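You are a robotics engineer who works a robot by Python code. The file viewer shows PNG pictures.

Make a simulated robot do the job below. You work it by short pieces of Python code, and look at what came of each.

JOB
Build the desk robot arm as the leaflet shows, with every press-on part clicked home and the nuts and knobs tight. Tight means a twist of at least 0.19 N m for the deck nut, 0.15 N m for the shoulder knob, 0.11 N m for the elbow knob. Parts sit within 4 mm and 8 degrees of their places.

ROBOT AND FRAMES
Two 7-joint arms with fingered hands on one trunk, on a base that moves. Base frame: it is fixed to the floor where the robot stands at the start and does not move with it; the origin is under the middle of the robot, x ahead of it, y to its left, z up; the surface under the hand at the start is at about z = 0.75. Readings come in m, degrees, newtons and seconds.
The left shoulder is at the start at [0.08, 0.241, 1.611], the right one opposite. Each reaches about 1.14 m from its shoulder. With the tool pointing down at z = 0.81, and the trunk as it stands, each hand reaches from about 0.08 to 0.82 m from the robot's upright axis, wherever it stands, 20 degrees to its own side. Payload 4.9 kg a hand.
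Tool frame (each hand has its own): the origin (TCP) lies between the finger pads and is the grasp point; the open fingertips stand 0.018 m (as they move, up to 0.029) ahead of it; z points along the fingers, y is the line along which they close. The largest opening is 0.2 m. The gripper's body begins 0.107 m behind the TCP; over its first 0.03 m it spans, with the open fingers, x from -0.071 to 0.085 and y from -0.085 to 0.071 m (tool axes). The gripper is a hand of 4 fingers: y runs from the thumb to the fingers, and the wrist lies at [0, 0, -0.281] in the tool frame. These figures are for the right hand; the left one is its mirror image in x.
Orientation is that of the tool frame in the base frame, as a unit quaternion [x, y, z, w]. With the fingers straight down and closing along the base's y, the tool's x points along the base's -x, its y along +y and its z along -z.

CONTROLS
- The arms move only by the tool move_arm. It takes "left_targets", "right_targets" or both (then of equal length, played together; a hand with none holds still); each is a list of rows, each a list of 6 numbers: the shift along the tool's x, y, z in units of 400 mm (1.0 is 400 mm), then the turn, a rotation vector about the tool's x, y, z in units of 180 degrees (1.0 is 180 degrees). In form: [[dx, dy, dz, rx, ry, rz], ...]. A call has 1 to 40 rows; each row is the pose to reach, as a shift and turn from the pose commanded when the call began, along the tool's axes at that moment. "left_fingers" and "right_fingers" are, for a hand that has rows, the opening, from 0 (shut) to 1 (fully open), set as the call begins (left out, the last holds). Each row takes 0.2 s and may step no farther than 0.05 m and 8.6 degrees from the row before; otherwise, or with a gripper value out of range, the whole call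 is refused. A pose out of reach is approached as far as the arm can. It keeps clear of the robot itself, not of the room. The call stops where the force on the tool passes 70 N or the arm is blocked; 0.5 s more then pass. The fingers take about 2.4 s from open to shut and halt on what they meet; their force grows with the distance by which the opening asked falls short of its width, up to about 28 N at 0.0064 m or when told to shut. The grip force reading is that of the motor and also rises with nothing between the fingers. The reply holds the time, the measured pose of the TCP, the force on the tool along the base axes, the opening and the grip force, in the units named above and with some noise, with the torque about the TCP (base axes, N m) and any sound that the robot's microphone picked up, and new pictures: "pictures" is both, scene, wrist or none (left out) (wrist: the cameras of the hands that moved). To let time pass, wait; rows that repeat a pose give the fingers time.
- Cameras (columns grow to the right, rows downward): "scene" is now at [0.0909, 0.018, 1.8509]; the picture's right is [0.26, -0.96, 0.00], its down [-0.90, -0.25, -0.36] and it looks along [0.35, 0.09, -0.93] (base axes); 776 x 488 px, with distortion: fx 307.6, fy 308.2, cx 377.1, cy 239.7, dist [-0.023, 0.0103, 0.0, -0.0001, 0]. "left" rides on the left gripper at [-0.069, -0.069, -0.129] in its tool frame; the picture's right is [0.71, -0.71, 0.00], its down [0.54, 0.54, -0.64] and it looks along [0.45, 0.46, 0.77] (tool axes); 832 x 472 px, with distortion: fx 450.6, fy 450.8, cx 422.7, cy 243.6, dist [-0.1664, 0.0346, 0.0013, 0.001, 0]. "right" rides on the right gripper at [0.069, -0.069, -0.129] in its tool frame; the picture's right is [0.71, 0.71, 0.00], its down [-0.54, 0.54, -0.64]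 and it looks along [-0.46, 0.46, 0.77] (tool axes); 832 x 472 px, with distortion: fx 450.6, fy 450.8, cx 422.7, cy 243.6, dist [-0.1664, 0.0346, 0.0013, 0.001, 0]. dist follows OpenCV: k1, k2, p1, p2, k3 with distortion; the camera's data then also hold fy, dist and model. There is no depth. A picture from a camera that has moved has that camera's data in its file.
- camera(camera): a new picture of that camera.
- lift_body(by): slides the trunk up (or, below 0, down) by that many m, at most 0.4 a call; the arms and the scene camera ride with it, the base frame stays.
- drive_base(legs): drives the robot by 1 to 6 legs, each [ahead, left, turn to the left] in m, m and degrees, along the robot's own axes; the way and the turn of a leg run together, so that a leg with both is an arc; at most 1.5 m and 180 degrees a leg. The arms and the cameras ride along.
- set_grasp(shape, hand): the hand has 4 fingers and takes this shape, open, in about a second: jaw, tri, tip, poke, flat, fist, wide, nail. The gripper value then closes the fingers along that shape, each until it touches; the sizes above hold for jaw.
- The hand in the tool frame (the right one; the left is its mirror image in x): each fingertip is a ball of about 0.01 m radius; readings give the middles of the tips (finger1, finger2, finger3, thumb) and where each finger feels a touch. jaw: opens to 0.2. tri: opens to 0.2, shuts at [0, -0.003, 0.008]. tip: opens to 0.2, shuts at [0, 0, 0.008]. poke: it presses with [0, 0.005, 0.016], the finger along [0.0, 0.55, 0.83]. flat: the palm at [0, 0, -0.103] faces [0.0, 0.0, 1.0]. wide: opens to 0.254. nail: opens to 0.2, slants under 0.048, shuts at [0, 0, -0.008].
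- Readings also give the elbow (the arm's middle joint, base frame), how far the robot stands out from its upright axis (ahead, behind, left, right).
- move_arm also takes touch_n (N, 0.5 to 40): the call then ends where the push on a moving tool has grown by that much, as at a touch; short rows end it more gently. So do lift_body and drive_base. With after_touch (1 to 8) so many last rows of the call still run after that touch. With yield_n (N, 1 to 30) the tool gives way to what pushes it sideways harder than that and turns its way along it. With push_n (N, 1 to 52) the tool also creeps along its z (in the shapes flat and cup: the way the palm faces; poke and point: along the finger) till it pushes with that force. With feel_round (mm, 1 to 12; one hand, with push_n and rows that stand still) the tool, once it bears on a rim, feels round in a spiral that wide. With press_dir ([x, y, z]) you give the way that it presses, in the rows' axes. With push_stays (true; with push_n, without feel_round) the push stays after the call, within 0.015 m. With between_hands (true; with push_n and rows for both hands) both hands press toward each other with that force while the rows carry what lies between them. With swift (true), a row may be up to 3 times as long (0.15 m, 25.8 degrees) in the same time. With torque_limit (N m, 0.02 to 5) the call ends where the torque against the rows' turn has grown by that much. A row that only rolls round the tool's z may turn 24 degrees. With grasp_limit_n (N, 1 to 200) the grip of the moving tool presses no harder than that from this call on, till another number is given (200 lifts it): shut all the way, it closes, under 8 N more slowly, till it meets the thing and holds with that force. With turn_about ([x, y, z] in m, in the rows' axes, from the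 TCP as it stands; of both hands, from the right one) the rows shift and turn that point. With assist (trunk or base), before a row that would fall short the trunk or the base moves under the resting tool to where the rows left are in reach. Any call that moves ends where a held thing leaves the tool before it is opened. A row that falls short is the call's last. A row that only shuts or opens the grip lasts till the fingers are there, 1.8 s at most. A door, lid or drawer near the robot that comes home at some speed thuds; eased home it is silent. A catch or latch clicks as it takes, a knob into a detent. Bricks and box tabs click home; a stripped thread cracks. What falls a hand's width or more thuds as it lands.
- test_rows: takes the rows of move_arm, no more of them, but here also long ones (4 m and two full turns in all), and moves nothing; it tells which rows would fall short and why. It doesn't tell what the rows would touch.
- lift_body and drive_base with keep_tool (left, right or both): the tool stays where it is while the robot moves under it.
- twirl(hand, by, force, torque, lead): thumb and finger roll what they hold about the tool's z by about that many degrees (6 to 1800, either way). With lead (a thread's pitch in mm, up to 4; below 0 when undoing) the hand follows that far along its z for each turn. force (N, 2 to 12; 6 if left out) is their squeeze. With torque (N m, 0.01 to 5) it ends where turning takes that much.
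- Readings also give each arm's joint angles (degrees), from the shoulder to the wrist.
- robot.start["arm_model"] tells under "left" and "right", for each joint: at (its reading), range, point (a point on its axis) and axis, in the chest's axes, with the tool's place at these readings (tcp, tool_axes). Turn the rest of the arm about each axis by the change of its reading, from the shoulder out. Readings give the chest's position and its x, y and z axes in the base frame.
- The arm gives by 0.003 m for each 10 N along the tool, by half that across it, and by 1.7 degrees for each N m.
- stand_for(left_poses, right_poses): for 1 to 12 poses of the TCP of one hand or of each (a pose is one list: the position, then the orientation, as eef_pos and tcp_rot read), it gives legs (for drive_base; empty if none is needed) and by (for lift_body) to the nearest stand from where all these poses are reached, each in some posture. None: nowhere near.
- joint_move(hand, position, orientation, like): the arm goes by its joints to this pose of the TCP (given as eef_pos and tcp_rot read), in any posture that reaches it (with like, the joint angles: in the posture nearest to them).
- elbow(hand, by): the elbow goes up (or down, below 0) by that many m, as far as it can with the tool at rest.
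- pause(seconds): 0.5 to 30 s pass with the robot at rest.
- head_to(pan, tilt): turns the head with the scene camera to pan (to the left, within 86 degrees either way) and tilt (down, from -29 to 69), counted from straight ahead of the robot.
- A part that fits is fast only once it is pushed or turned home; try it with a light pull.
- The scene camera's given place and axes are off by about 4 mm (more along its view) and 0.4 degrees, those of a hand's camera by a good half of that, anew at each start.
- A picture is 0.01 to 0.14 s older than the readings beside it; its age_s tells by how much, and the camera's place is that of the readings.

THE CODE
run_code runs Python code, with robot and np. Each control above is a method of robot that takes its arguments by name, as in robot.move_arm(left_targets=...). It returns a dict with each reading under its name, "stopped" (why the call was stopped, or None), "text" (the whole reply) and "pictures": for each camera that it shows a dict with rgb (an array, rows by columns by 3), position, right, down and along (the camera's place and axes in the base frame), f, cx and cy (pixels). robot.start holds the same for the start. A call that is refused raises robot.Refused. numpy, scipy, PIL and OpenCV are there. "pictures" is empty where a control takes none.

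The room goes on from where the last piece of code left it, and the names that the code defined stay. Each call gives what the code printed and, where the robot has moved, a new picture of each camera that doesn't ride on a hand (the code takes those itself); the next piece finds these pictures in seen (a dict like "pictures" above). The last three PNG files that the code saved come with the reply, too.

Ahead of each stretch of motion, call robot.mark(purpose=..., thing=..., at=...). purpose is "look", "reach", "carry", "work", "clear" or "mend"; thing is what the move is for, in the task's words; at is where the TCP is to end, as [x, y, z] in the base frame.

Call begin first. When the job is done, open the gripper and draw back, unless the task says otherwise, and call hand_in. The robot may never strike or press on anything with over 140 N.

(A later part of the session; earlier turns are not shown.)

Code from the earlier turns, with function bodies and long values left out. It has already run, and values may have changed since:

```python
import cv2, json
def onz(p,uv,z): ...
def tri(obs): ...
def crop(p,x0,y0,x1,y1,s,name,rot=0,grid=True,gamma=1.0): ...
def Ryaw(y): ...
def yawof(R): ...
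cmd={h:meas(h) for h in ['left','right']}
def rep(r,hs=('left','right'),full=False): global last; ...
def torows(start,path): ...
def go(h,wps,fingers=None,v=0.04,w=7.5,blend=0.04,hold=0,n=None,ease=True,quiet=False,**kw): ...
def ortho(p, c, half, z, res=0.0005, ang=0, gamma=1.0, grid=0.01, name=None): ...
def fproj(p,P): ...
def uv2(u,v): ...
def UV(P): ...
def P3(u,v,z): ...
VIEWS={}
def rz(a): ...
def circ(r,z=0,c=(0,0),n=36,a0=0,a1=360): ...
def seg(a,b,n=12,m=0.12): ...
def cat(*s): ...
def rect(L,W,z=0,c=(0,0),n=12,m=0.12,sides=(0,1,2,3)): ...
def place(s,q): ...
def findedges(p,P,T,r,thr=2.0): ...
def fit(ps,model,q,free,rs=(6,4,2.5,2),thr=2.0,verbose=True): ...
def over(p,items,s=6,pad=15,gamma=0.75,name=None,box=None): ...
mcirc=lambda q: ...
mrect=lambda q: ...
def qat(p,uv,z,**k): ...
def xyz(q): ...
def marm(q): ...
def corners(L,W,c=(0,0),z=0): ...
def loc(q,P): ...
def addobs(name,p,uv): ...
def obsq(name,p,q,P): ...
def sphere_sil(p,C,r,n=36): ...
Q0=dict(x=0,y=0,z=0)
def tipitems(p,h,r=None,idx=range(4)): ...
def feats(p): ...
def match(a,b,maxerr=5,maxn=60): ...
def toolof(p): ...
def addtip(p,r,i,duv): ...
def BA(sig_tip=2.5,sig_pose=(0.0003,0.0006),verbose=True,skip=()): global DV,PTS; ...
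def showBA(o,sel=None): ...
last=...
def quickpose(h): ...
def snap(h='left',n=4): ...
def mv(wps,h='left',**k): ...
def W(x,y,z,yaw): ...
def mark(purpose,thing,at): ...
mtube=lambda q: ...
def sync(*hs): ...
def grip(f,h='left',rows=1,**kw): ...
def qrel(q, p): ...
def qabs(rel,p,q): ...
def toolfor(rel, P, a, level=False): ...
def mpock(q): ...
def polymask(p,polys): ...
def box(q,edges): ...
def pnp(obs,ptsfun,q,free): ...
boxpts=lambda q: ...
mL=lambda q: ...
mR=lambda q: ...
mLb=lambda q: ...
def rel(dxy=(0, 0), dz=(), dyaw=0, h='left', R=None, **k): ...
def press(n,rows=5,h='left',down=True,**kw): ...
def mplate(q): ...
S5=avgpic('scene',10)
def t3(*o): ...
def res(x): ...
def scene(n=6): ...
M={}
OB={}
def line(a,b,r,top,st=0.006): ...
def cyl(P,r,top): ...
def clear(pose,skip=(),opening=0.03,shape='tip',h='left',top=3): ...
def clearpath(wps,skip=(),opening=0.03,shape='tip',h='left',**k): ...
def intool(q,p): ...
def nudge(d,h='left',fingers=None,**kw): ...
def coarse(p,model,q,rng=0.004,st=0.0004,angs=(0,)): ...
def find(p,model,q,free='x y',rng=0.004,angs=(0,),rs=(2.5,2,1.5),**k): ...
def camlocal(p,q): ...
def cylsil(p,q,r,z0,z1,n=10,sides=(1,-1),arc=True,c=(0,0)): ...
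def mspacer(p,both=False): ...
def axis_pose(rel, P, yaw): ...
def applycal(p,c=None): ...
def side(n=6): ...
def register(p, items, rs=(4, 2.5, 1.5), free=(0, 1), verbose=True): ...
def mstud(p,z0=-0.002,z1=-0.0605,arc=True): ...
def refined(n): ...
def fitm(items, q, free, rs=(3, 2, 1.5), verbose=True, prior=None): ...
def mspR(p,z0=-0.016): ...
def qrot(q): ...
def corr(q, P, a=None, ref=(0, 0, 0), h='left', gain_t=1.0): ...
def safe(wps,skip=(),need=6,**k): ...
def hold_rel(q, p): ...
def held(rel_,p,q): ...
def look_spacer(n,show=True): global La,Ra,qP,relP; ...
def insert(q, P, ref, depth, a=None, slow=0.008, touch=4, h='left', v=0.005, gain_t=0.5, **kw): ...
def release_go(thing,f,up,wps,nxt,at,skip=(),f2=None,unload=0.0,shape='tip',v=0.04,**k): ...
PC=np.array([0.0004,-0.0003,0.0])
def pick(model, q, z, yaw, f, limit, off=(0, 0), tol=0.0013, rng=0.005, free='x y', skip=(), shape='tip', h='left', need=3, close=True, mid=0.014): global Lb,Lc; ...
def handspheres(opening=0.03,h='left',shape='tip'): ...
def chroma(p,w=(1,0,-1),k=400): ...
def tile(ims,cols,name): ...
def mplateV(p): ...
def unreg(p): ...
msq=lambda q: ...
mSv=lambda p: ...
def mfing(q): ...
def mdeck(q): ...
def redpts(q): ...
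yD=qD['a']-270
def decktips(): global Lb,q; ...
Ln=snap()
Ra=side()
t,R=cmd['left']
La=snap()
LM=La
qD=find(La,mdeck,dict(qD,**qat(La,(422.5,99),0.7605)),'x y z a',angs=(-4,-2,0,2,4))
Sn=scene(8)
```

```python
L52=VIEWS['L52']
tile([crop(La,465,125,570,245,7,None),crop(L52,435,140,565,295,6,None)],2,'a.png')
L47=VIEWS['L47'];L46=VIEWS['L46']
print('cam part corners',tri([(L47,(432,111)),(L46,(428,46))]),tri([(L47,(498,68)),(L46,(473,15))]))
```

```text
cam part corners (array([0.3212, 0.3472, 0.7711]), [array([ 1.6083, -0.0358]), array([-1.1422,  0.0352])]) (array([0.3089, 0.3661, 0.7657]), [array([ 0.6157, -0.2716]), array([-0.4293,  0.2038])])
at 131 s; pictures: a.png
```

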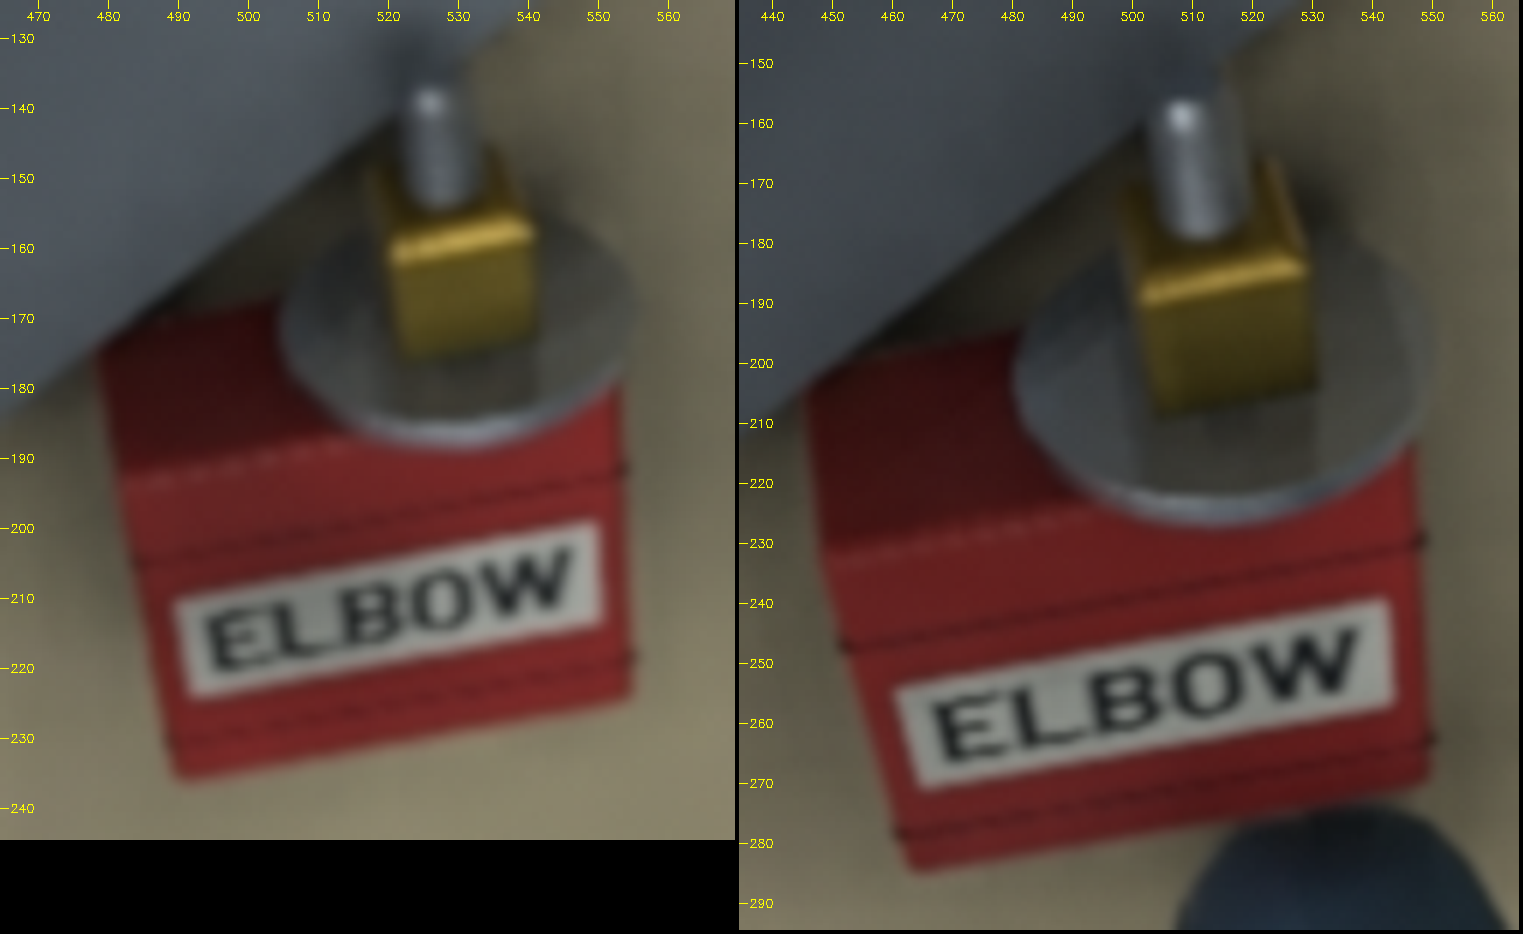

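```python
# lying frame: origin at the middle of the label face, +X toward the shaft (part's up), Y along its length
def lypts(q): return np.vstack([corners(q['H'],q['L']),corners(q['H'],q['L'],z=-0.0195)])
def ly_obs(p,tl,bl,br,tl2): return [(p,2,tl),(p,3,bl),(p,0,br),(p,6,tl2)]
c=onz(La,(520,208),0.774)
qY=pnp(ly_obs(La,(481.8,193),(489.5,236.5),(555,224.5),(478.5,174)),lypts,dict(x=c[0],y=c[1],z=0.7745,a=195,H=0.034,L=0.038,tx=0.01,ty=0.01),'x y a H L tx ty')
print(rz(180-qD['a'])@(xyz(qY)-xyz(qD)),qY['a']-(qD['a']-180))
camA=np.array([0.3212,0.3472]);camB=np.array([0.3075,0.364])
OB['cam']=np.vstack([line(uv2(u,0.433),uv2(u,0.471),0.006,0.776) for u in (-0.0135,-0.028)])
print(UV(camA),UV(camB))
OB['green']=np.vstack([line(uv2(0.161,0.432),uv2(0.161,0.452),0.008,0.781),cyl(uv2(0.161,0.436),0.004,0.789)])
OB['deck']=np.vstack([line(loc(qD,[x,-0.043,0])[0],loc(qD,[x,0.043,0])[0],0.011,0.7605) for x in np.linspace(-0.05,0.04,10)])
OB['fing1']=line(uv2(0.043,0.405),uv2(0.107,0.405),0.007,0.764)
OB['fing2']=line(uv2(-0.055,0.71),uv2(0.01,0.71),0.007,0.764)
OB['turret']=np.vstack([cyl(M['turret'],0.021,0.805),cyl(M['turret'],0.011,0.829)])
del OB['red']
for dy in [0,5,10,14]:
    g=loc(qY,[-0.003,0,0])[0]; y_=qY['a']-360+dy
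    print(y_,clear(W(g[0],g[1],0.7755,y_),opening=0.048,top=4),clear(W(g[0],g[1],0.7755,y_),opening=0.038,shape='creep',top=3))
for u in [0.045,0.06,0.07]:
    for yy in [-133.5,-145]:
        b=rz(yy+180)@[1,0,0]; c=P3(u,0.61,0)
        print(u,yy,[clear(W(*(c+b*s)[:2],z,yy),opening=o,top=2) for s,z,o in [(0,0.7755,0.048),(-0.028,0.7715,0.02),(0.027,0.806,0.02)]])
```

```text
{'x': 0.41564, 'y': 0.35603, 'z': 0.7745, 'a': 195.12, 'H': 0.03165, 'L': 0.0388, 'tx': -0.37, 'ty': 0.64} [ 0.1 -0.   0.1 -0.2  0.   0.2 -0.2  0. ]
[0.0008 0.0792 0.0152] 238.57713274887163
[-0.0064  0.4729] [-0.0279  0.4757]
-164.88465292593244 [(-12, 'cam'), (1, 'deck'), (36, 'silver'), (37, 'black')] [(-12, 'cam'), (-4, 'deck'), (23, 'silver')]
-159.88465292593244 [(-3, 'cam'), (4, 'deck'), (33, 'fing1'), (36, 'black')] [(-5, 'deck'), (-3, 'cam'), (30, 'silver')]
-154.88465292593244 [(4, 'deck'), (8, 'cam'), (23, 'fing1'), (35, 'black')] [(-5, 'deck'), (8, 'cam'), (23, 'fing1')]
-150.88465292593244 [(4, 'deck'), (15, 'fing1'), (16, 'cam'), (35, 'black')] [(-5, 'deck'), (15, 'fing1'), (16, 'cam')]
0.045 -133.5 [[(4, 'deck'), (17, 'turret')], [(0, 'deck'), (17, 'fing2')], [(17, 'turret'), (34, 'deck')]]
0.045 -145 [[(4, 'deck'), (9, 'turret')], [(0, 'deck'), (8, 'cam')], [(20, 'turret'), (21, 'jig')]]
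0.06 -133.5 [[(4, 'deck'), (10, 'silver')], [(0, 'deck'), (17, 'silver')], [(24, 'jig'), (28, 'turret')]]
0.06 -145 [[(4, 'deck'), (8, 'silver')], [(0, 'deck'), (22, 'cam')], [(20, 'jig'), (32, 'turret')]]
0.07 -133.5 [[(3, 'silver'), (4, 'deck')], [(0, 'deck'), (9, 'silver')], [(20, 'jig'), (34, 'deck')]]
0.07 -145 [[(0, 'silver'), (4, 'deck')], [(0, 'deck'), (16, 'silver')], [(20, 'jig'), (34, 'deck')]]
at 131 s; pictures: none, as the robot has not moved
```

```python
g=loc(qY,[-0.002,0,0])[0]
mark('mend','elbow servo',[g[0],g[1],0.776])
r=robot.set_grasp(shape='tip',hand='left'); rep(r,['left'])
sync('left'); wps=[W(g[0],g[1],0.825,-156)]
safe(wps,opening=0.15)
go('left',wps,fingers=0.245,n=9,hold=1)
def mly(q): return cat(rect(q['H'],q['L'],n=12,m=0.12,sides=(0,2,3)),rect(0.0115,0.031,c=(-0.0025,0),n=8))
La=snap(); qY2=find(La,mly,qY,'x y z a',angs=(-2,0,2))
over(La,[(mly,qY2)],s=4,pad=50,name='a.png')
```

```text
t 132.0 stopped: None
left [0.3716 0.3011 0.851 ] yaw -132.87 z [-0.0047 -0.0042 -1.    ] F [0.4, -0.3, 1.0] M [-0.03, 0.0, 0.0] open 0.1932 grip 0.1
clearance [(39, 'black'), (40, 'cam'), (44, 'turret'), (49, 'deck')]
t 134.6 stopped: None
left [0.4169 0.357  0.8242] yaw -155.99 z [-0.002  -0.0004 -1.    ] F [-0.7, -0.1, 0.0] M [0.01, -0.03, 0.01] open 0.0531 grip 10.9
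  > left joints allow a turn about the tool's z of: [140.0, -280.0]
L54 [0.4176 0.3566 0.826 ] yaw -156.06 z [-0.0012 -0.0019]
{'x': 0.41277, 'y': 0.35921, 'z': 0.78239, 'a': 196.07, 'H': 0.03165, 'L': 0.0388, 'tx': -0.37, 'ty': 0.64} n 50 / 68 med 0.27 in 0.88
at 135 s; pictures: scene, a.png
```

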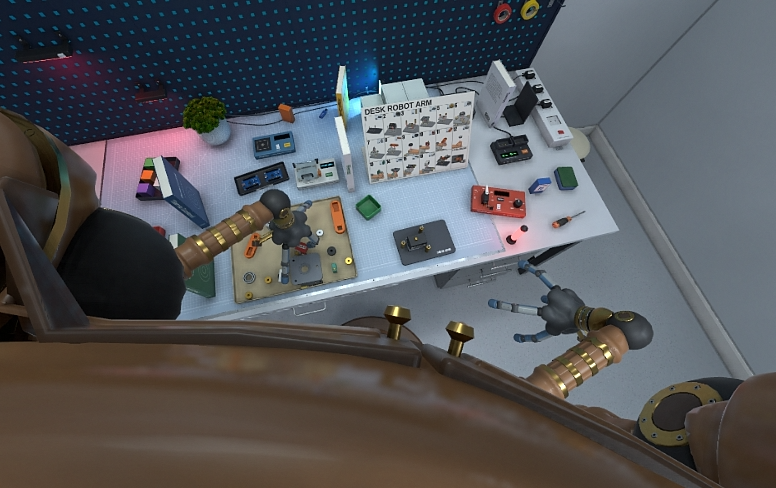

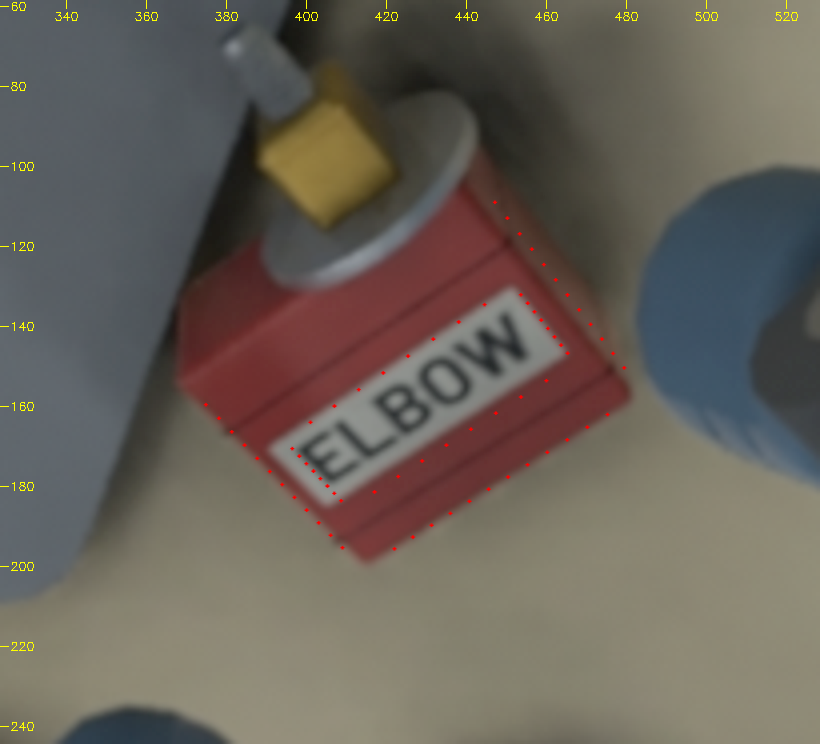

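```python
print(last['left_fingertips'])
ob=ly_obs(LM,(481.8,193),(489.5,236.5),(555,224.5),(478.5,174))+ly_obs(La,(367.5,154.5),(415,199.5),(481.5,158),(368,133))
qY=pnp(ob,lypts,qY,'x y z a H L tx ty')
qY2=pnp(ob[4:],lypts,dict(qY),'x y a')
g=loc(qY2,[-0.002,0,0])[0]-Ryaw(-156).apply(PC)
mv([W(g[0],g[1],0.795,-156),W(g[0],g[1],0.7755,-156)],fingers=0.25,v=0.014,blend=0.01)
Lb=snap(); print(last['left_fingertips'])
over(Lb,[(lambda q:rect(q['H'],q['L']),qY2)],s=3,pad=80,name='a.png')
```

```text
[[-0.1454, 0.0, -0.0125], [0.0004, 0.0362, 0.009], [0.1458, 0.0, -0.0132], [0.0001, -0.0387, 0.0085]]
{'x': 0.41754, 'y': 0.3566, 'z': 0.7731, 'a': 195.72, 'H': 0.0346, 'L': 0.03925, 'tx': -2.31, 'ty': 5.57} [-0.3  1.7  0.4  1.3 -0.2  0.8 -1.3 -0.7  0.3 -0.6 -0.7 -0.2 -0.2 -0.9  0.8 -1.2]
{'x': 0.41783, 'y': 0.35642, 'z': 0.7731, 'a': 196.02, 'H': 0.0346, 'L': 0.03925, 'tx': -2.31, 'ty': 5.57} [ 0.2  0.3 -0.5  0.4 -0.4 -0.5  0.7 -0.3]
t 136.2 stopped: None
left [0.4178 0.3554 0.7748] yaw -155.99 z [-0.002  -0.0004 -1.    ] F [0.7, -0.5, -0.3] M [0.01, 0.02, -0.03] open 0.0503 grip 0.1
  > left joints allow a turn about the tool's z of: [140.0, -270.0]
L55 [0.4187 0.3549 0.776 ] yaw -156.04 z [-0.0018 -0.0032]
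[[-0.1454, 0.0, -0.0125], [-0.0002, 0.0339, 0.0087], [0.1458, 0.0, -0.0132], [0.0, -0.0356, 0.0076]]
at 136 s; pictures: scene, a.png
```

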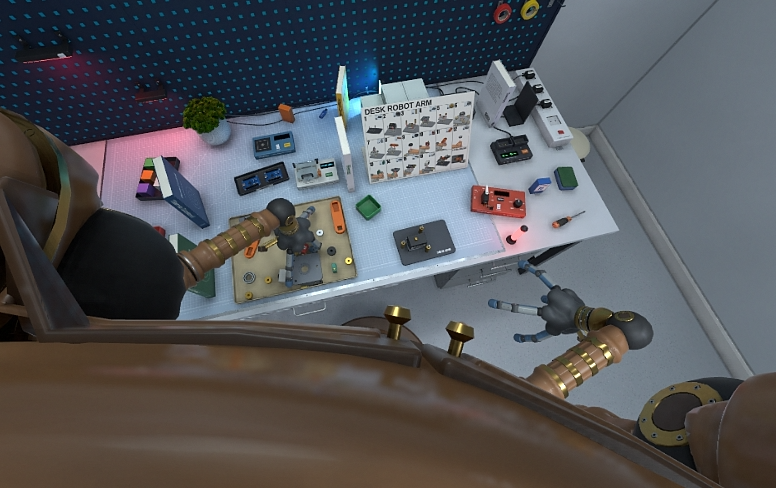

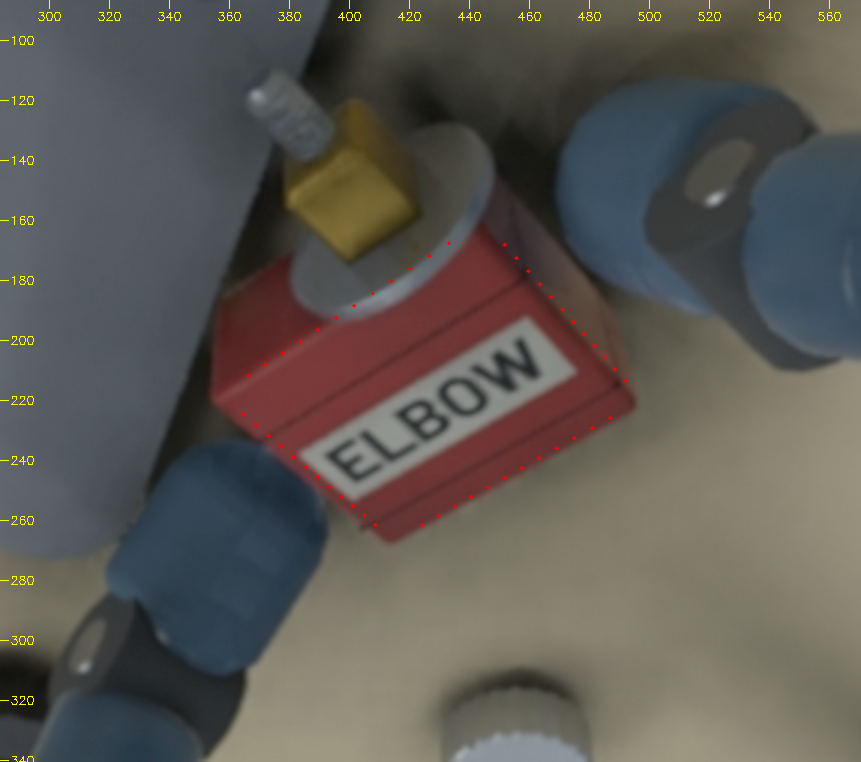

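```python
grip(0,grasp_limit_n=8)
dst=P3(0.05,0.615,0); sync('left'); t,R=cmd['left']
mark('mend','elbow servo',[dst[0],dst[1],0.776])
wps=[(t+[0.003,0.002,0.022],R),W(dst[0],dst[1],0.797,-125),W(dst[0],dst[1],0.783,-125)]
print(clearpath(wps,skip=['deck'],opening=0.039,shape='creep',blend=0.012))
go('left',wps,v=0.014,w=5,blend=0.012)
Lc=snap(); crop(Lc,300,80,560,330,3,'a.png'); print(last['left_fingertips'])
```

```text
t 137.3 stopped: None
left [0.4176 0.3557 0.7746] yaw -155.99 z [-0.002  -0.0004 -1.    ] F [0.3, 0.3, 0.2] M [0.02, 0.01, -0.03] open 0.0375 grip 8.4
  > left_mean force: [-0.12, 0.11, 0.28]
  > left_touch: [-, [0.0008, 0.019, 0.008], -, [-0.0006, -0.0218, 0.0083]]
  > right_mean force: [-0.06, -0.23, 0.14]
  > left joints allow a turn about the tool's z of: [140.0, -270.0]
[(7, 'cam'), (11, 'fing2'), (26, 'fing1'), (27, 'turret')]
t 139.9 stopped: None
left [0.4585 0.4122 0.7826] yaw -124.82 z [ 0.0008  0.0027 -1.    ] F [1.0, -0.4, -1.3] M [0.02, -0.06, 0.0] open 0.0369 grip 7.7
  > left_touch: [-, [0.0009, 0.02, 0.0075], -, [-0.0014, -0.0211, 0.0074]]
  > left joints allow a turn about the tool's z of: [150.0, -240.0]
L56 [0.4601 0.4122 0.7824] yaw -124.89 z [0.0009 0.0016]
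[[-0.1149, 0.0007, 0.0062], [0.0, 0.0251, 0.0084], [0.1172, -0.0002, 0.0065], [0.0006, -0.0291, 0.0088]]
at 140 s; pictures: scene, a.png
```

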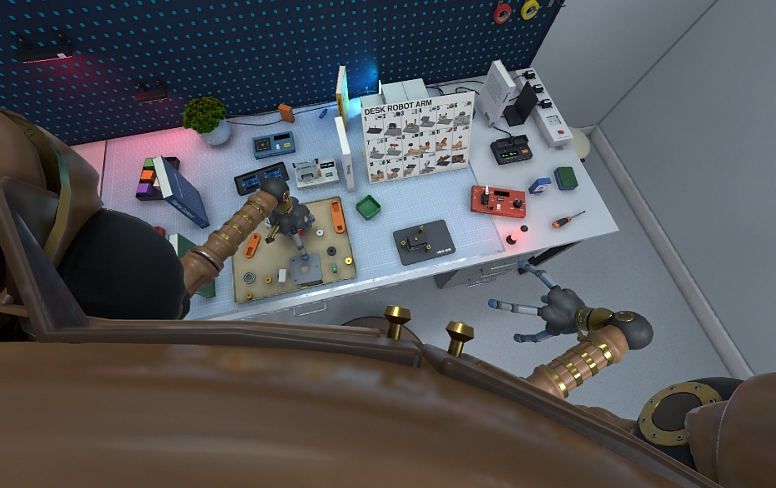

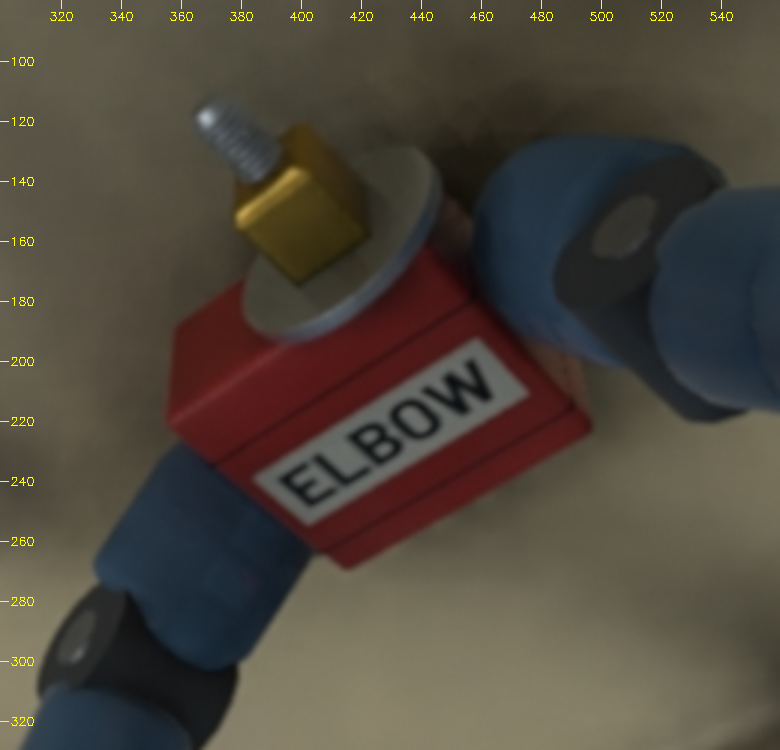

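```python
sync('left'); r=rel((0,0),[-0.009],v=0.003,touch_n=2)
sync('left'); t,R=cmd['left']
go('left',[(t+[0,0,0.0005],R)],fingers=0.25,n=2,quiet=True)
sh=t+rz(-125+180-9)@[-0.028,0.0,0]+rz(-125+180-9)@[0,0.009,0]
go('left',[(t+[0,0,0.03],R),W(sh[0],sh[1],0.812,-134)],v=0.016,blend=0.012)
La=snap(); crop(La,330,80,530,280,5,'a.png',gamma=0.8)
```

```text
t 141.3 stopped: stopped in row 4 (left hand): the force on the tool changed by as much as was asked; the commanded pose now lies on the row's line, as far along as the tool got
left [0.4597 0.4124 0.7798] yaw -124.82 z [ 0.0052  0.0073 -1.    ] F [0.5, 0.5, 0.0] M [0.07, -0.03, 0.04] open 0.0369 grip 8.2
  > left_touch: [-, [0.0005, 0.0186, 0.0083], [0.1158, 0.0, 0.0132], [-0.0007, -0.0207, 0.0079]]
  > left joints allow a turn about the tool's z of: [150.0, -240.0]
  > stopped in row 4 (left hand): the force on the tool changed by as much as was asked; the commanded pose now lies on the row's line, as far along as the tool got
t 144.6 stopped: None
left [0.4333 0.398  0.8106] yaw -134.20 z [-0.0021 -0.0052 -1.    ] F [0.7, -0.8, 0.0] M [0.01, -0.03, 0.01] open 0.0489 grip 0.0
  > left joints allow a turn about the tool's z of: [150.0, -250.0]
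L57 [0.433  0.3985 0.8124] yaw -134.25 z [-0.0025 -0.0028]
at 145 s; pictures: scene, a.png
```

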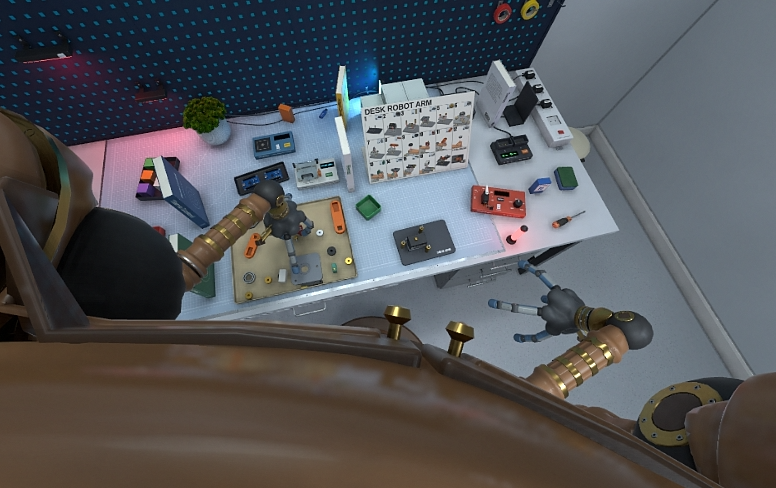

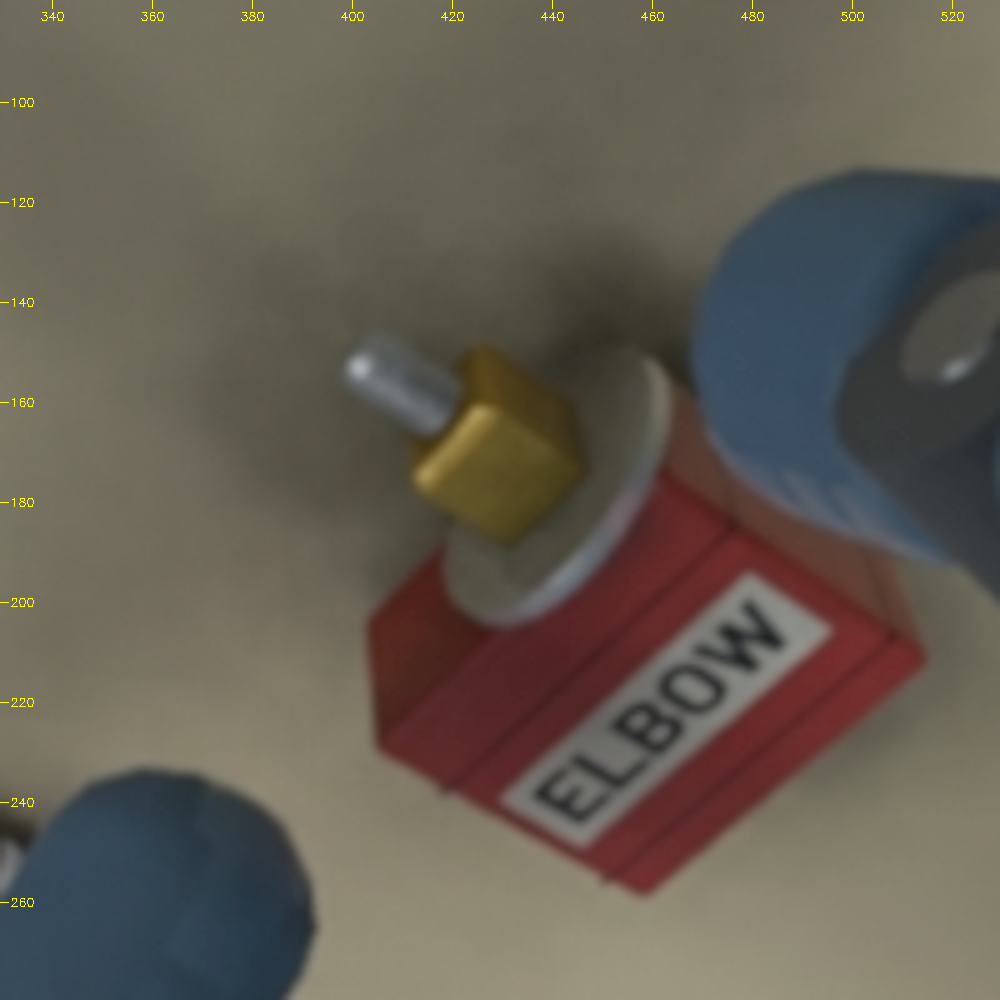

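```python
def lypts2(q):
    x0=q['H']/2+q['dd']; x1=x0+q['ql']; y=q['yo']; z=-0.00975; s=q['s']/2
    return np.vstack([lypts(q),[[x0,y+s,z+s],[x0,y-s,z+s],[x1,y+s,z+s],[x1,y-s,z+s],[x1,y-s,z-s],[x1+q['sl'],y,z]]])
ob=ly_obs(La,(405,229),(458.5,259),(515,211.5),(403,204.5))+[(La,8,(431.5,189)),(La,9,(446.5,173)),(La,10,(412.5,176)),(La,11,(426,160.5)),(La,12,(426,148.5)),(La,13,(403,151))]
c=onz(La,(460,212),0.773)
qY=pnp(ob,lypts2,dict(qY,x=c[0],y=c[1],z=0.7735,a=226,tx=-4.5,ty=4,dd=0.002,ql=0.0105,yo=-0.01,s=0.0105,sl=0.01),'x y a tx ty dd ql yo s sl')
P=loc(qY,lypts2(qY)); print(P[[6,7,4,5,13]])
```

```text
{'x': 0.45939, 'y': 0.41495, 'z': 0.7735, 'a': 231.1, 'H': 0.0346, 'L': 0.03925, 'tx': -3.99, 'ty': 2.54, 'dd': 0.00262, 'ql': 0.01122, 'yo': -0.00878, 's': 0.01018, 'sl': 0.0091} [-0.2  0.2 -0.   0.7 -0.3 -0.3  0.5 -0.6  0.1 -0.6 -0.1  0.5 -0.2  0.   1.  -0.1 -0.6 -0.2 -0.3  0.4]
[[0.463  0.3879 0.7557]
 [0.4846 0.4147 0.7528]
 [0.4541 0.4393 0.7525]
 [0.4324 0.4125 0.7553]
 [0.4269 0.3886 0.767 ]]
at 145 s; pictures: none, as the robot has not moved
```

```python
pin=loc(qY,[0.037,qY['yo'],-0.00975])[0]; yY=qY['a']-360; R=Ryaw(yY); print(pin,yY)
g=pin-R.apply(PC)+[0,0,0.008]
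mark('mend','elbow servo',g)
sync('left'); wps=[(g+[0,0,0.018],R),(g,R)]; safe(wps,need=1,opening=0.02,blend=0.01)
go('left',wps,fingers=0.10,v=0.01,blend=0.01)
Lb=snap()
def mstudL(p):
    return lambda q:cat(seg((0.032,q['yo']+0.003,-0.00975),(0.040,q['yo']+0.003,-0.00975),5),seg((0.032,q['yo']-0.003,-0.00975),(0.040,q['yo']-0.003,-0.00975),5),rect(q['H'],q['L']),rect(0.0112,0.0102,-0.00465,(0.0255,q['yo']),6))
t,Rr=toolof(Lb)
over(Lb,[(mstudL(Lb),qY)]+[((lambda q,C=t+Rr.apply(np.array(last['left_fingertips'][i])+PC):sphere_sil(Lb,C,0.01)),Q0) for i in (1,3)],s=4,pad=20,name='a.png'); print(last['left_fingertips'])
```

```text
[0.429  0.3911 0.7667] -128.90294709376667
clearance [(3, 'deck'), (7, 'fing2'), (20, 'fing1'), (33, 'silver')]
t 146.4 stopped: None
left [0.4278 0.39   0.7737] yaw -128.82 z [ 0.0008 -0.0063 -1.    ] F [-0.3, 0.2, -0.2] M [-0.01, 0.0, -0.06] open 0.0218 grip 0.1
  > left joints allow a turn about the tool's z of: [160.0, -250.0]
L58 [0.4283 0.3909 0.774 ] yaw -128.81 z [-0.     -0.0083]
[[-0.1436, 0.0, -0.012], [-0.0003, 0.0194, 0.0079], [0.1427, 0.0006, -0.0098], [0.0009, -0.0206, 0.0067]]
at 146 s; pictures: scene, a.png
```

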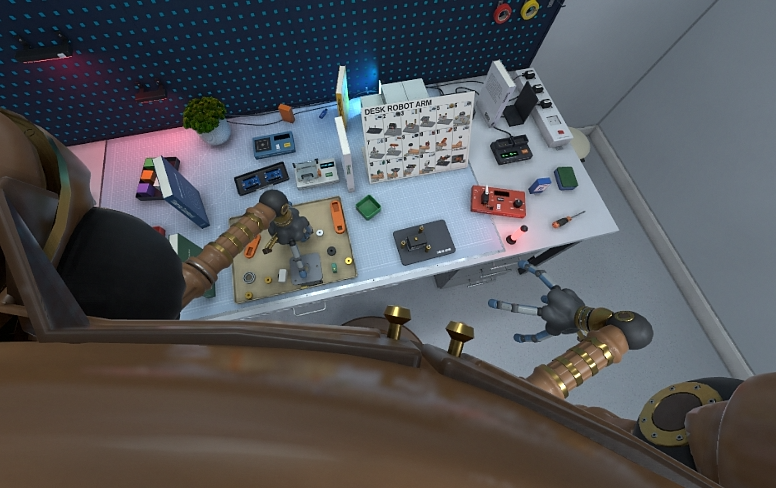

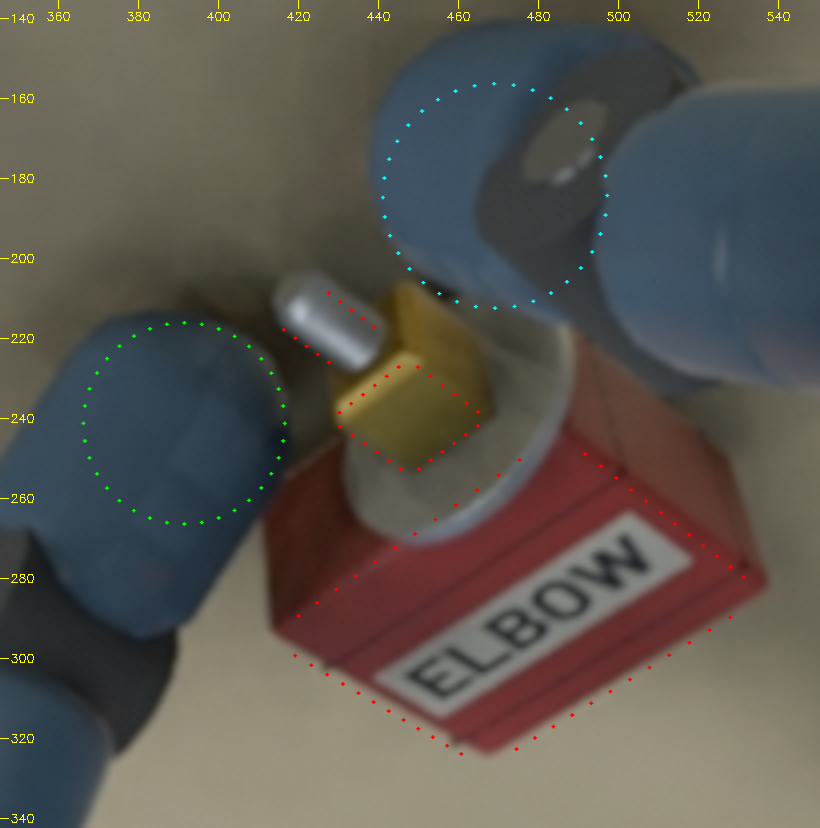

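```python
grip(0,grasp_limit_n=2); print(last['left_fingertips'])
E=loc(qY,[-qY['H']/2,qY['yo'],-0.0195])[0]; v0=pin-E; hd=np.array([v0[0],v0[1],0]);hd/=np.linalg.norm(hd)
Rr=np.linalg.norm(v0); e0=np.degrees(np.arcsin(v0[2]/Rr)); print(Rr,e0)
def arc(e,dr=0.0): return (Rr+dr)*(hd*np.cos(np.radians(e))+np.array([0,0,np.sin(np.radians(e))]))-v0
if last['left_opening']<0.014:
    sync('left'); tA,RA_=cmd['left']
    path=[(tA+arc(e),RA_) for e in [e0+3,e0+8,e0+15,e0+23,e0+31,e0+37,e0+40]]
    r=robot.move_arm(left_targets=torows(cmd['left'],path)); rep(r,['left']); cmd['left']=path[-1]
Lc=snap(); Ra=side(); u=fproj(Ra,pin)[0].astype(int)
tile([crop(Lc,340,120,560,340,3,None),crop(Ra,u[0]-45,u[1]-20,u[0]+35,u[1]+45,10,None,rot=180)],2,'a.png')
```

```text
t 147.5 stopped: None
left [0.4278 0.3898 0.7741] yaw -128.82 z [ 0.0035 -0.0072 -1.    ] F [-0.3, -0.2, 0.3] M [0.01, 0.0, -0.02] open 0.0039 grip 2.0
  > left_mean force: [-0.09, -0.12, 1.29]
  > left_touch: [-, [0.0053, 0.0047, 0.009], -, [0.0047, -0.0079, 0.0121]]
  > right_mean force: [-0.05, 0.09, 0.1]
  > left joints allow a turn about the tool's z of: [160.0, -250.0]
[[-0.1408, 0.0002, -0.0088], [0.0007, 0.012, 0.0077], [0.1398, -0.0004, -0.0081], [0.0003, -0.0119, 0.0082]]
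0.055169043160711646 14.878347623911742
t 149.2 stopped: None
left [0.4424 0.4075 0.8041] yaw -128.82 z [ 0.0035 -0.0072 -1.    ] F [0.3, 0.0, -0.2] M [-0.02, -0.03, 0.03] open 0.0047 grip 1.8
  > left joints allow a turn about the tool's z of: [160.0, -250.0]
L59 [0.4435 0.4076 0.8053] yaw -128.71 z [ 0.0006 -0.0049]
at 149 s; pictures: scene, a.png
```

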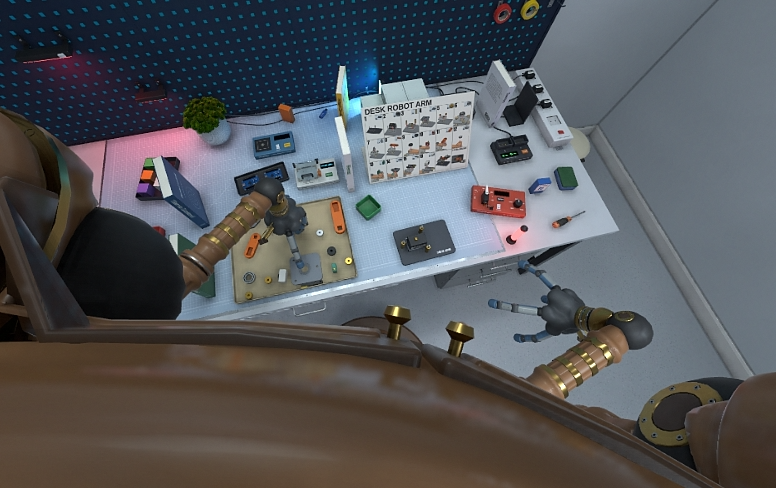

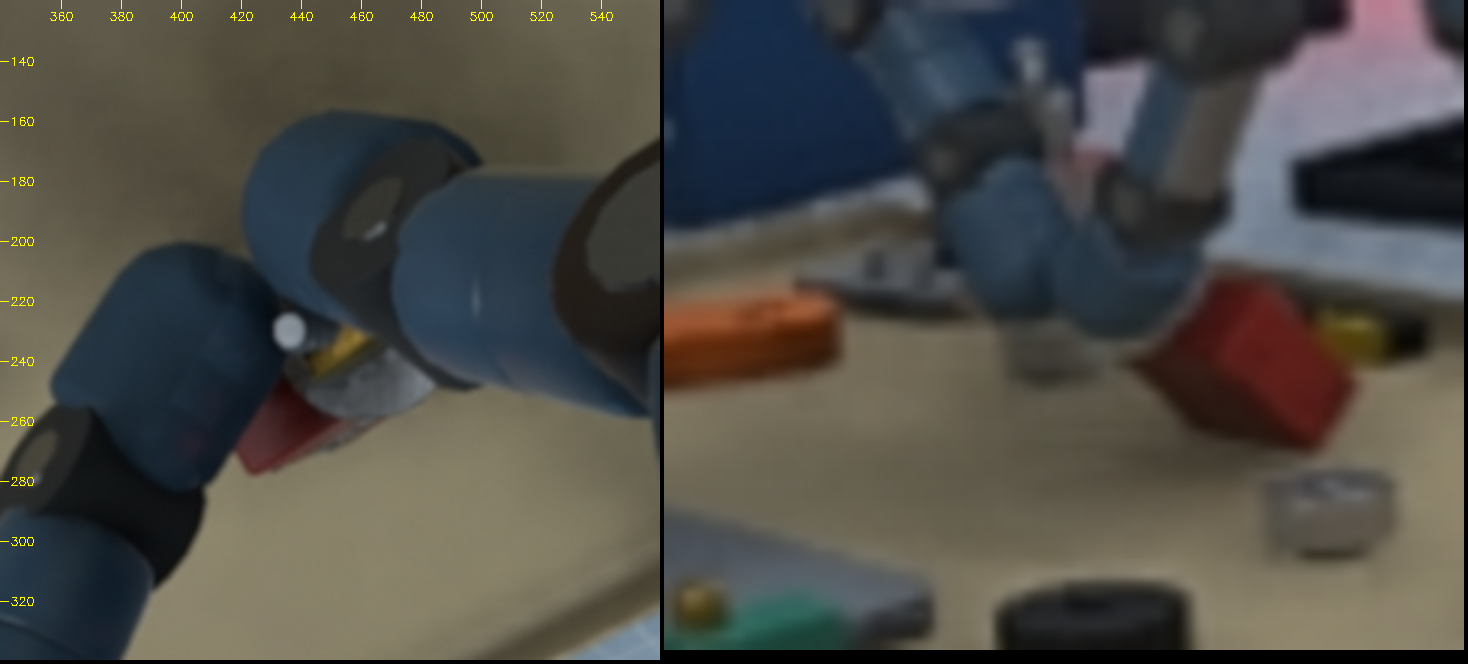

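```python
path=[(tA+arc(e,-0.0005),RA_) for e in [58,63,69,75,81,87,92,96,99,100.5,100.5]]
r=robot.move_arm(left_targets=torows(cmd['left'],path)); rep(r,['left']); cmd['left']=path[-1]
Lc=snap(); Ra=side(); u=fproj(Ra,E)[0].astype(int)
tile([crop(Lc,340,120,560,340,3,None),crop(Ra,u[0]-40,u[1]-15,u[0]+40,u[1]+50,10,None,rot=180)],2,'a.png')
```

```text
t 150.7 stopped: stopped in row 6 (left hand): the held thing left the tool; the commanded pose is now the measured one
left [0.4521 0.422  0.8115] yaw -128.82 z [ 0.0035 -0.0072 -1.    ] F [0.0, -0.4, 0.3] M [0.02, -0.01, -0.01] open 0.0 grip 2.2
  > left joints allow a turn about the tool's z of: [150.0, -250.0]
  > stopped in row 6 (left hand): the held thing left the tool; the commanded pose is now the measured one
L60 [0.4529 0.42   0.8135] yaw -128.81 z [ 0.0008 -0.0045]
at 151 s; pictures: scene, a.png
```

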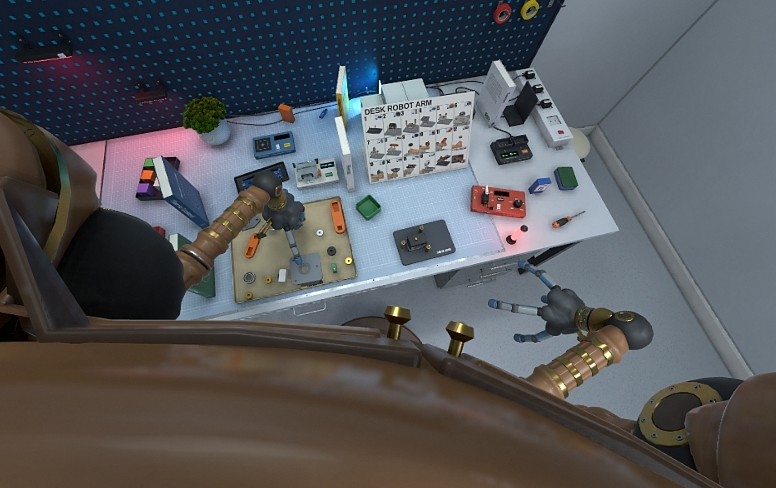

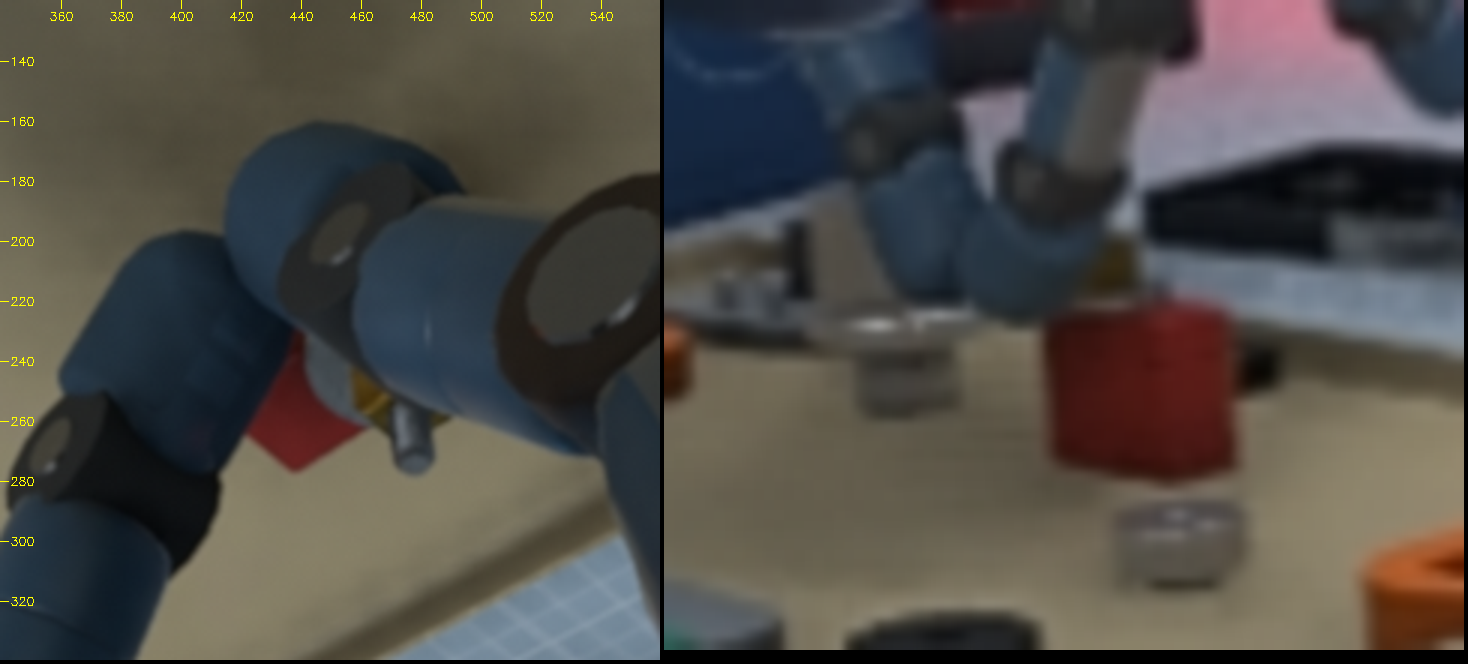

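```python
sync('left'); t,R=cmd['left']
yD=qD['a']-270
OB['red']=line(P3(0.04,0.645,0),P3(0.062,0.647,0),0.016,0.812)
g=loc(qD,[-0.036,0,0])[0]-Ryaw(yD).apply(PC)
wps=[(t+hd*0.012+[0,0,0.03],R),W(g[0],g[1],0.83,yD),W(g[0],g[1],0.79,yD)]
print(clearpath(wps,opening=0.052,skip=['red']))
mark('mend','deck',[g[0],g[1],0.772])
go('left',wps[:1],v=0.015,quiet=True)
go('left',wps[1:],fingers=0.26,v=0.025,blend=0.02)
Lb=snap(); q=find(Lb,mdeck,qD,'x y z a',angs=(-2,0,2)); t,R=toolof(Lb)
tips=t+R.apply(np.array(last['left_fingertips'])+PC)
tl=(rz(180-q['a'])@(tips-xyz(q)).T).T; print(tl*1000)
Sn=scene(); 
tile([over(Lb,[(mdeck,q)],s=2,box=(200,0,832,400)),crop(Sn,280,200,340,260,8,None)],2,'a.png')
```

```text
[(11, 'deck'), (12, 'green'), (22, 'silver'), (24, 'turret')]
t 154.5 stopped: None
left [0.3861 0.2733 0.7892] yaw -133.48 z [ 0.0026 -0.001  -1.    ] F [0.5, 0.0, -0.2] M [0.05, 0.02, 0.0] open 0.0519 grip 0.0
  > left joints allow a turn about the tool's z of: [170.0, -250.0]
L61 [0.3872 0.2733 0.7899] yaw -133.57 z [0.0027 0.0022]
{'x': 0.3612, 'y': 0.29927, 'z': 0.76066, 'a': 136.38, 'L': 0.11111, 'W': 0.1059, 'ox': -0.00474, 'rs': 0.02198, 'rh': 0.00377, 'hs': 0.04605} n 92 / 140 med 0.19 in 0.89
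[[  36.9129 -146.4118   42.7123]
 [  72.8088   -0.2066   20.3261]
 [  37.088   143.797    40.7022]
 [   0.6076    0.3314   21.9971]]
at 154 s; pictures: scene, a.png
```

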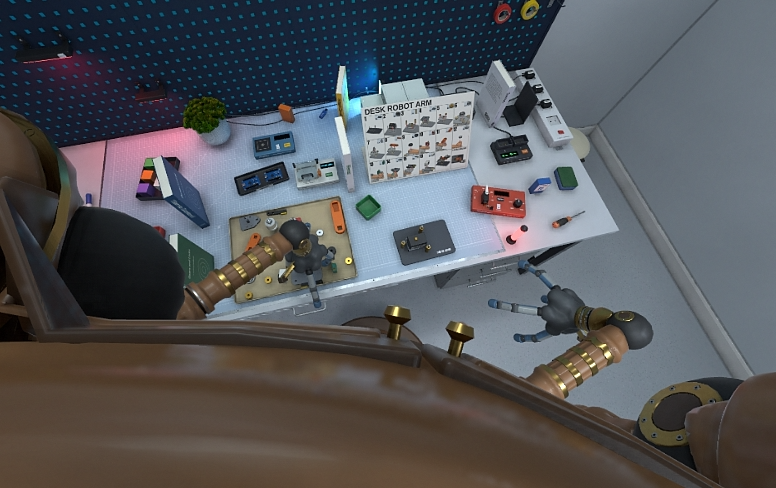

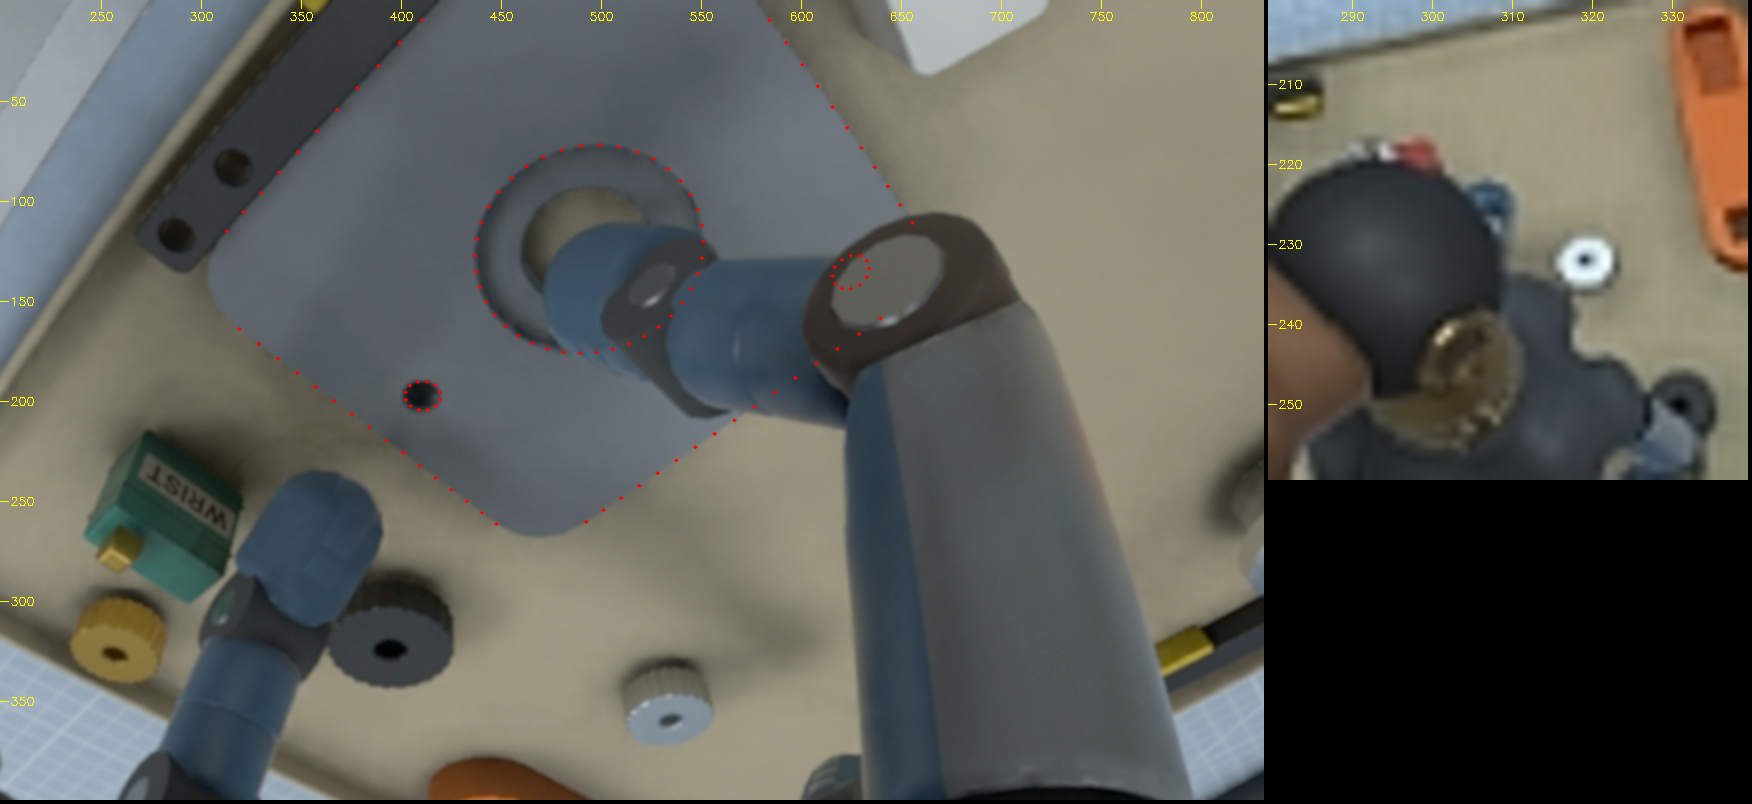

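```python
LG=Lb
gs=[onz(Lb,uv,0.7805) for uv in [(241,263),(293.5,300),(313,286),(260,248)]]; print([UV(x) for x in gs])
rs_=onz(Sn,(299.5,219),0.7875); print('red end',UV(rs_), UV(loc(qY,[-0.027,0.0196,0])[0]),UV(loc(qY,[-0.027,-0.0196,0])[0]))
qRd=dict(x=0,y=0,z=0.7875)
a_=loc(qY,[-0.027,0.012,0])[0];b_=loc(qY,[-0.027,-0.010,0])[0]
OB['red']=np.vstack([line(a_,b_,0.0125,0.79),cyl(b_,0.007,0.812)])
c0=(gs[0]+gs[3])/2;c1=(gs[1]+gs[2])/2;e_=(c1-c0)/np.linalg.norm(c1-c0)
OB['green']=np.vstack([line(c0+e_*0.006,c1-e_*0.006,0.0085,0.781),cyl(c0+e_*0.009,0.005,0.789)])
Rl=rz(q['a']-180); t,R=toolof(Lb)
for dx,dy in [(-0.001,0.003),(-0.003,0.02),(-0.004,0.036)]:
    print(clear((t+Rl@[dx,dy,0]-[0,0,0.019],R),opening=0.052,skip=['deck']))
```

```text
[array([0.1675, 0.4274]), array([0.1705, 0.4572]), array([0.1564, 0.4582]), array([0.1538, 0.429 ])]
red end [0.0653 0.6524] [0.0645 0.6457] [0.0254 0.6425]
[(6, 'green'), (14, 'silver'), (23, 'red')]
[(11, 'red'), (12, 'black'), (20, 'green')]
[(4, 'black'), (7, 'red'), (13, 'fing1')]
at 154 s; pictures: none, as the robot has not moved
```

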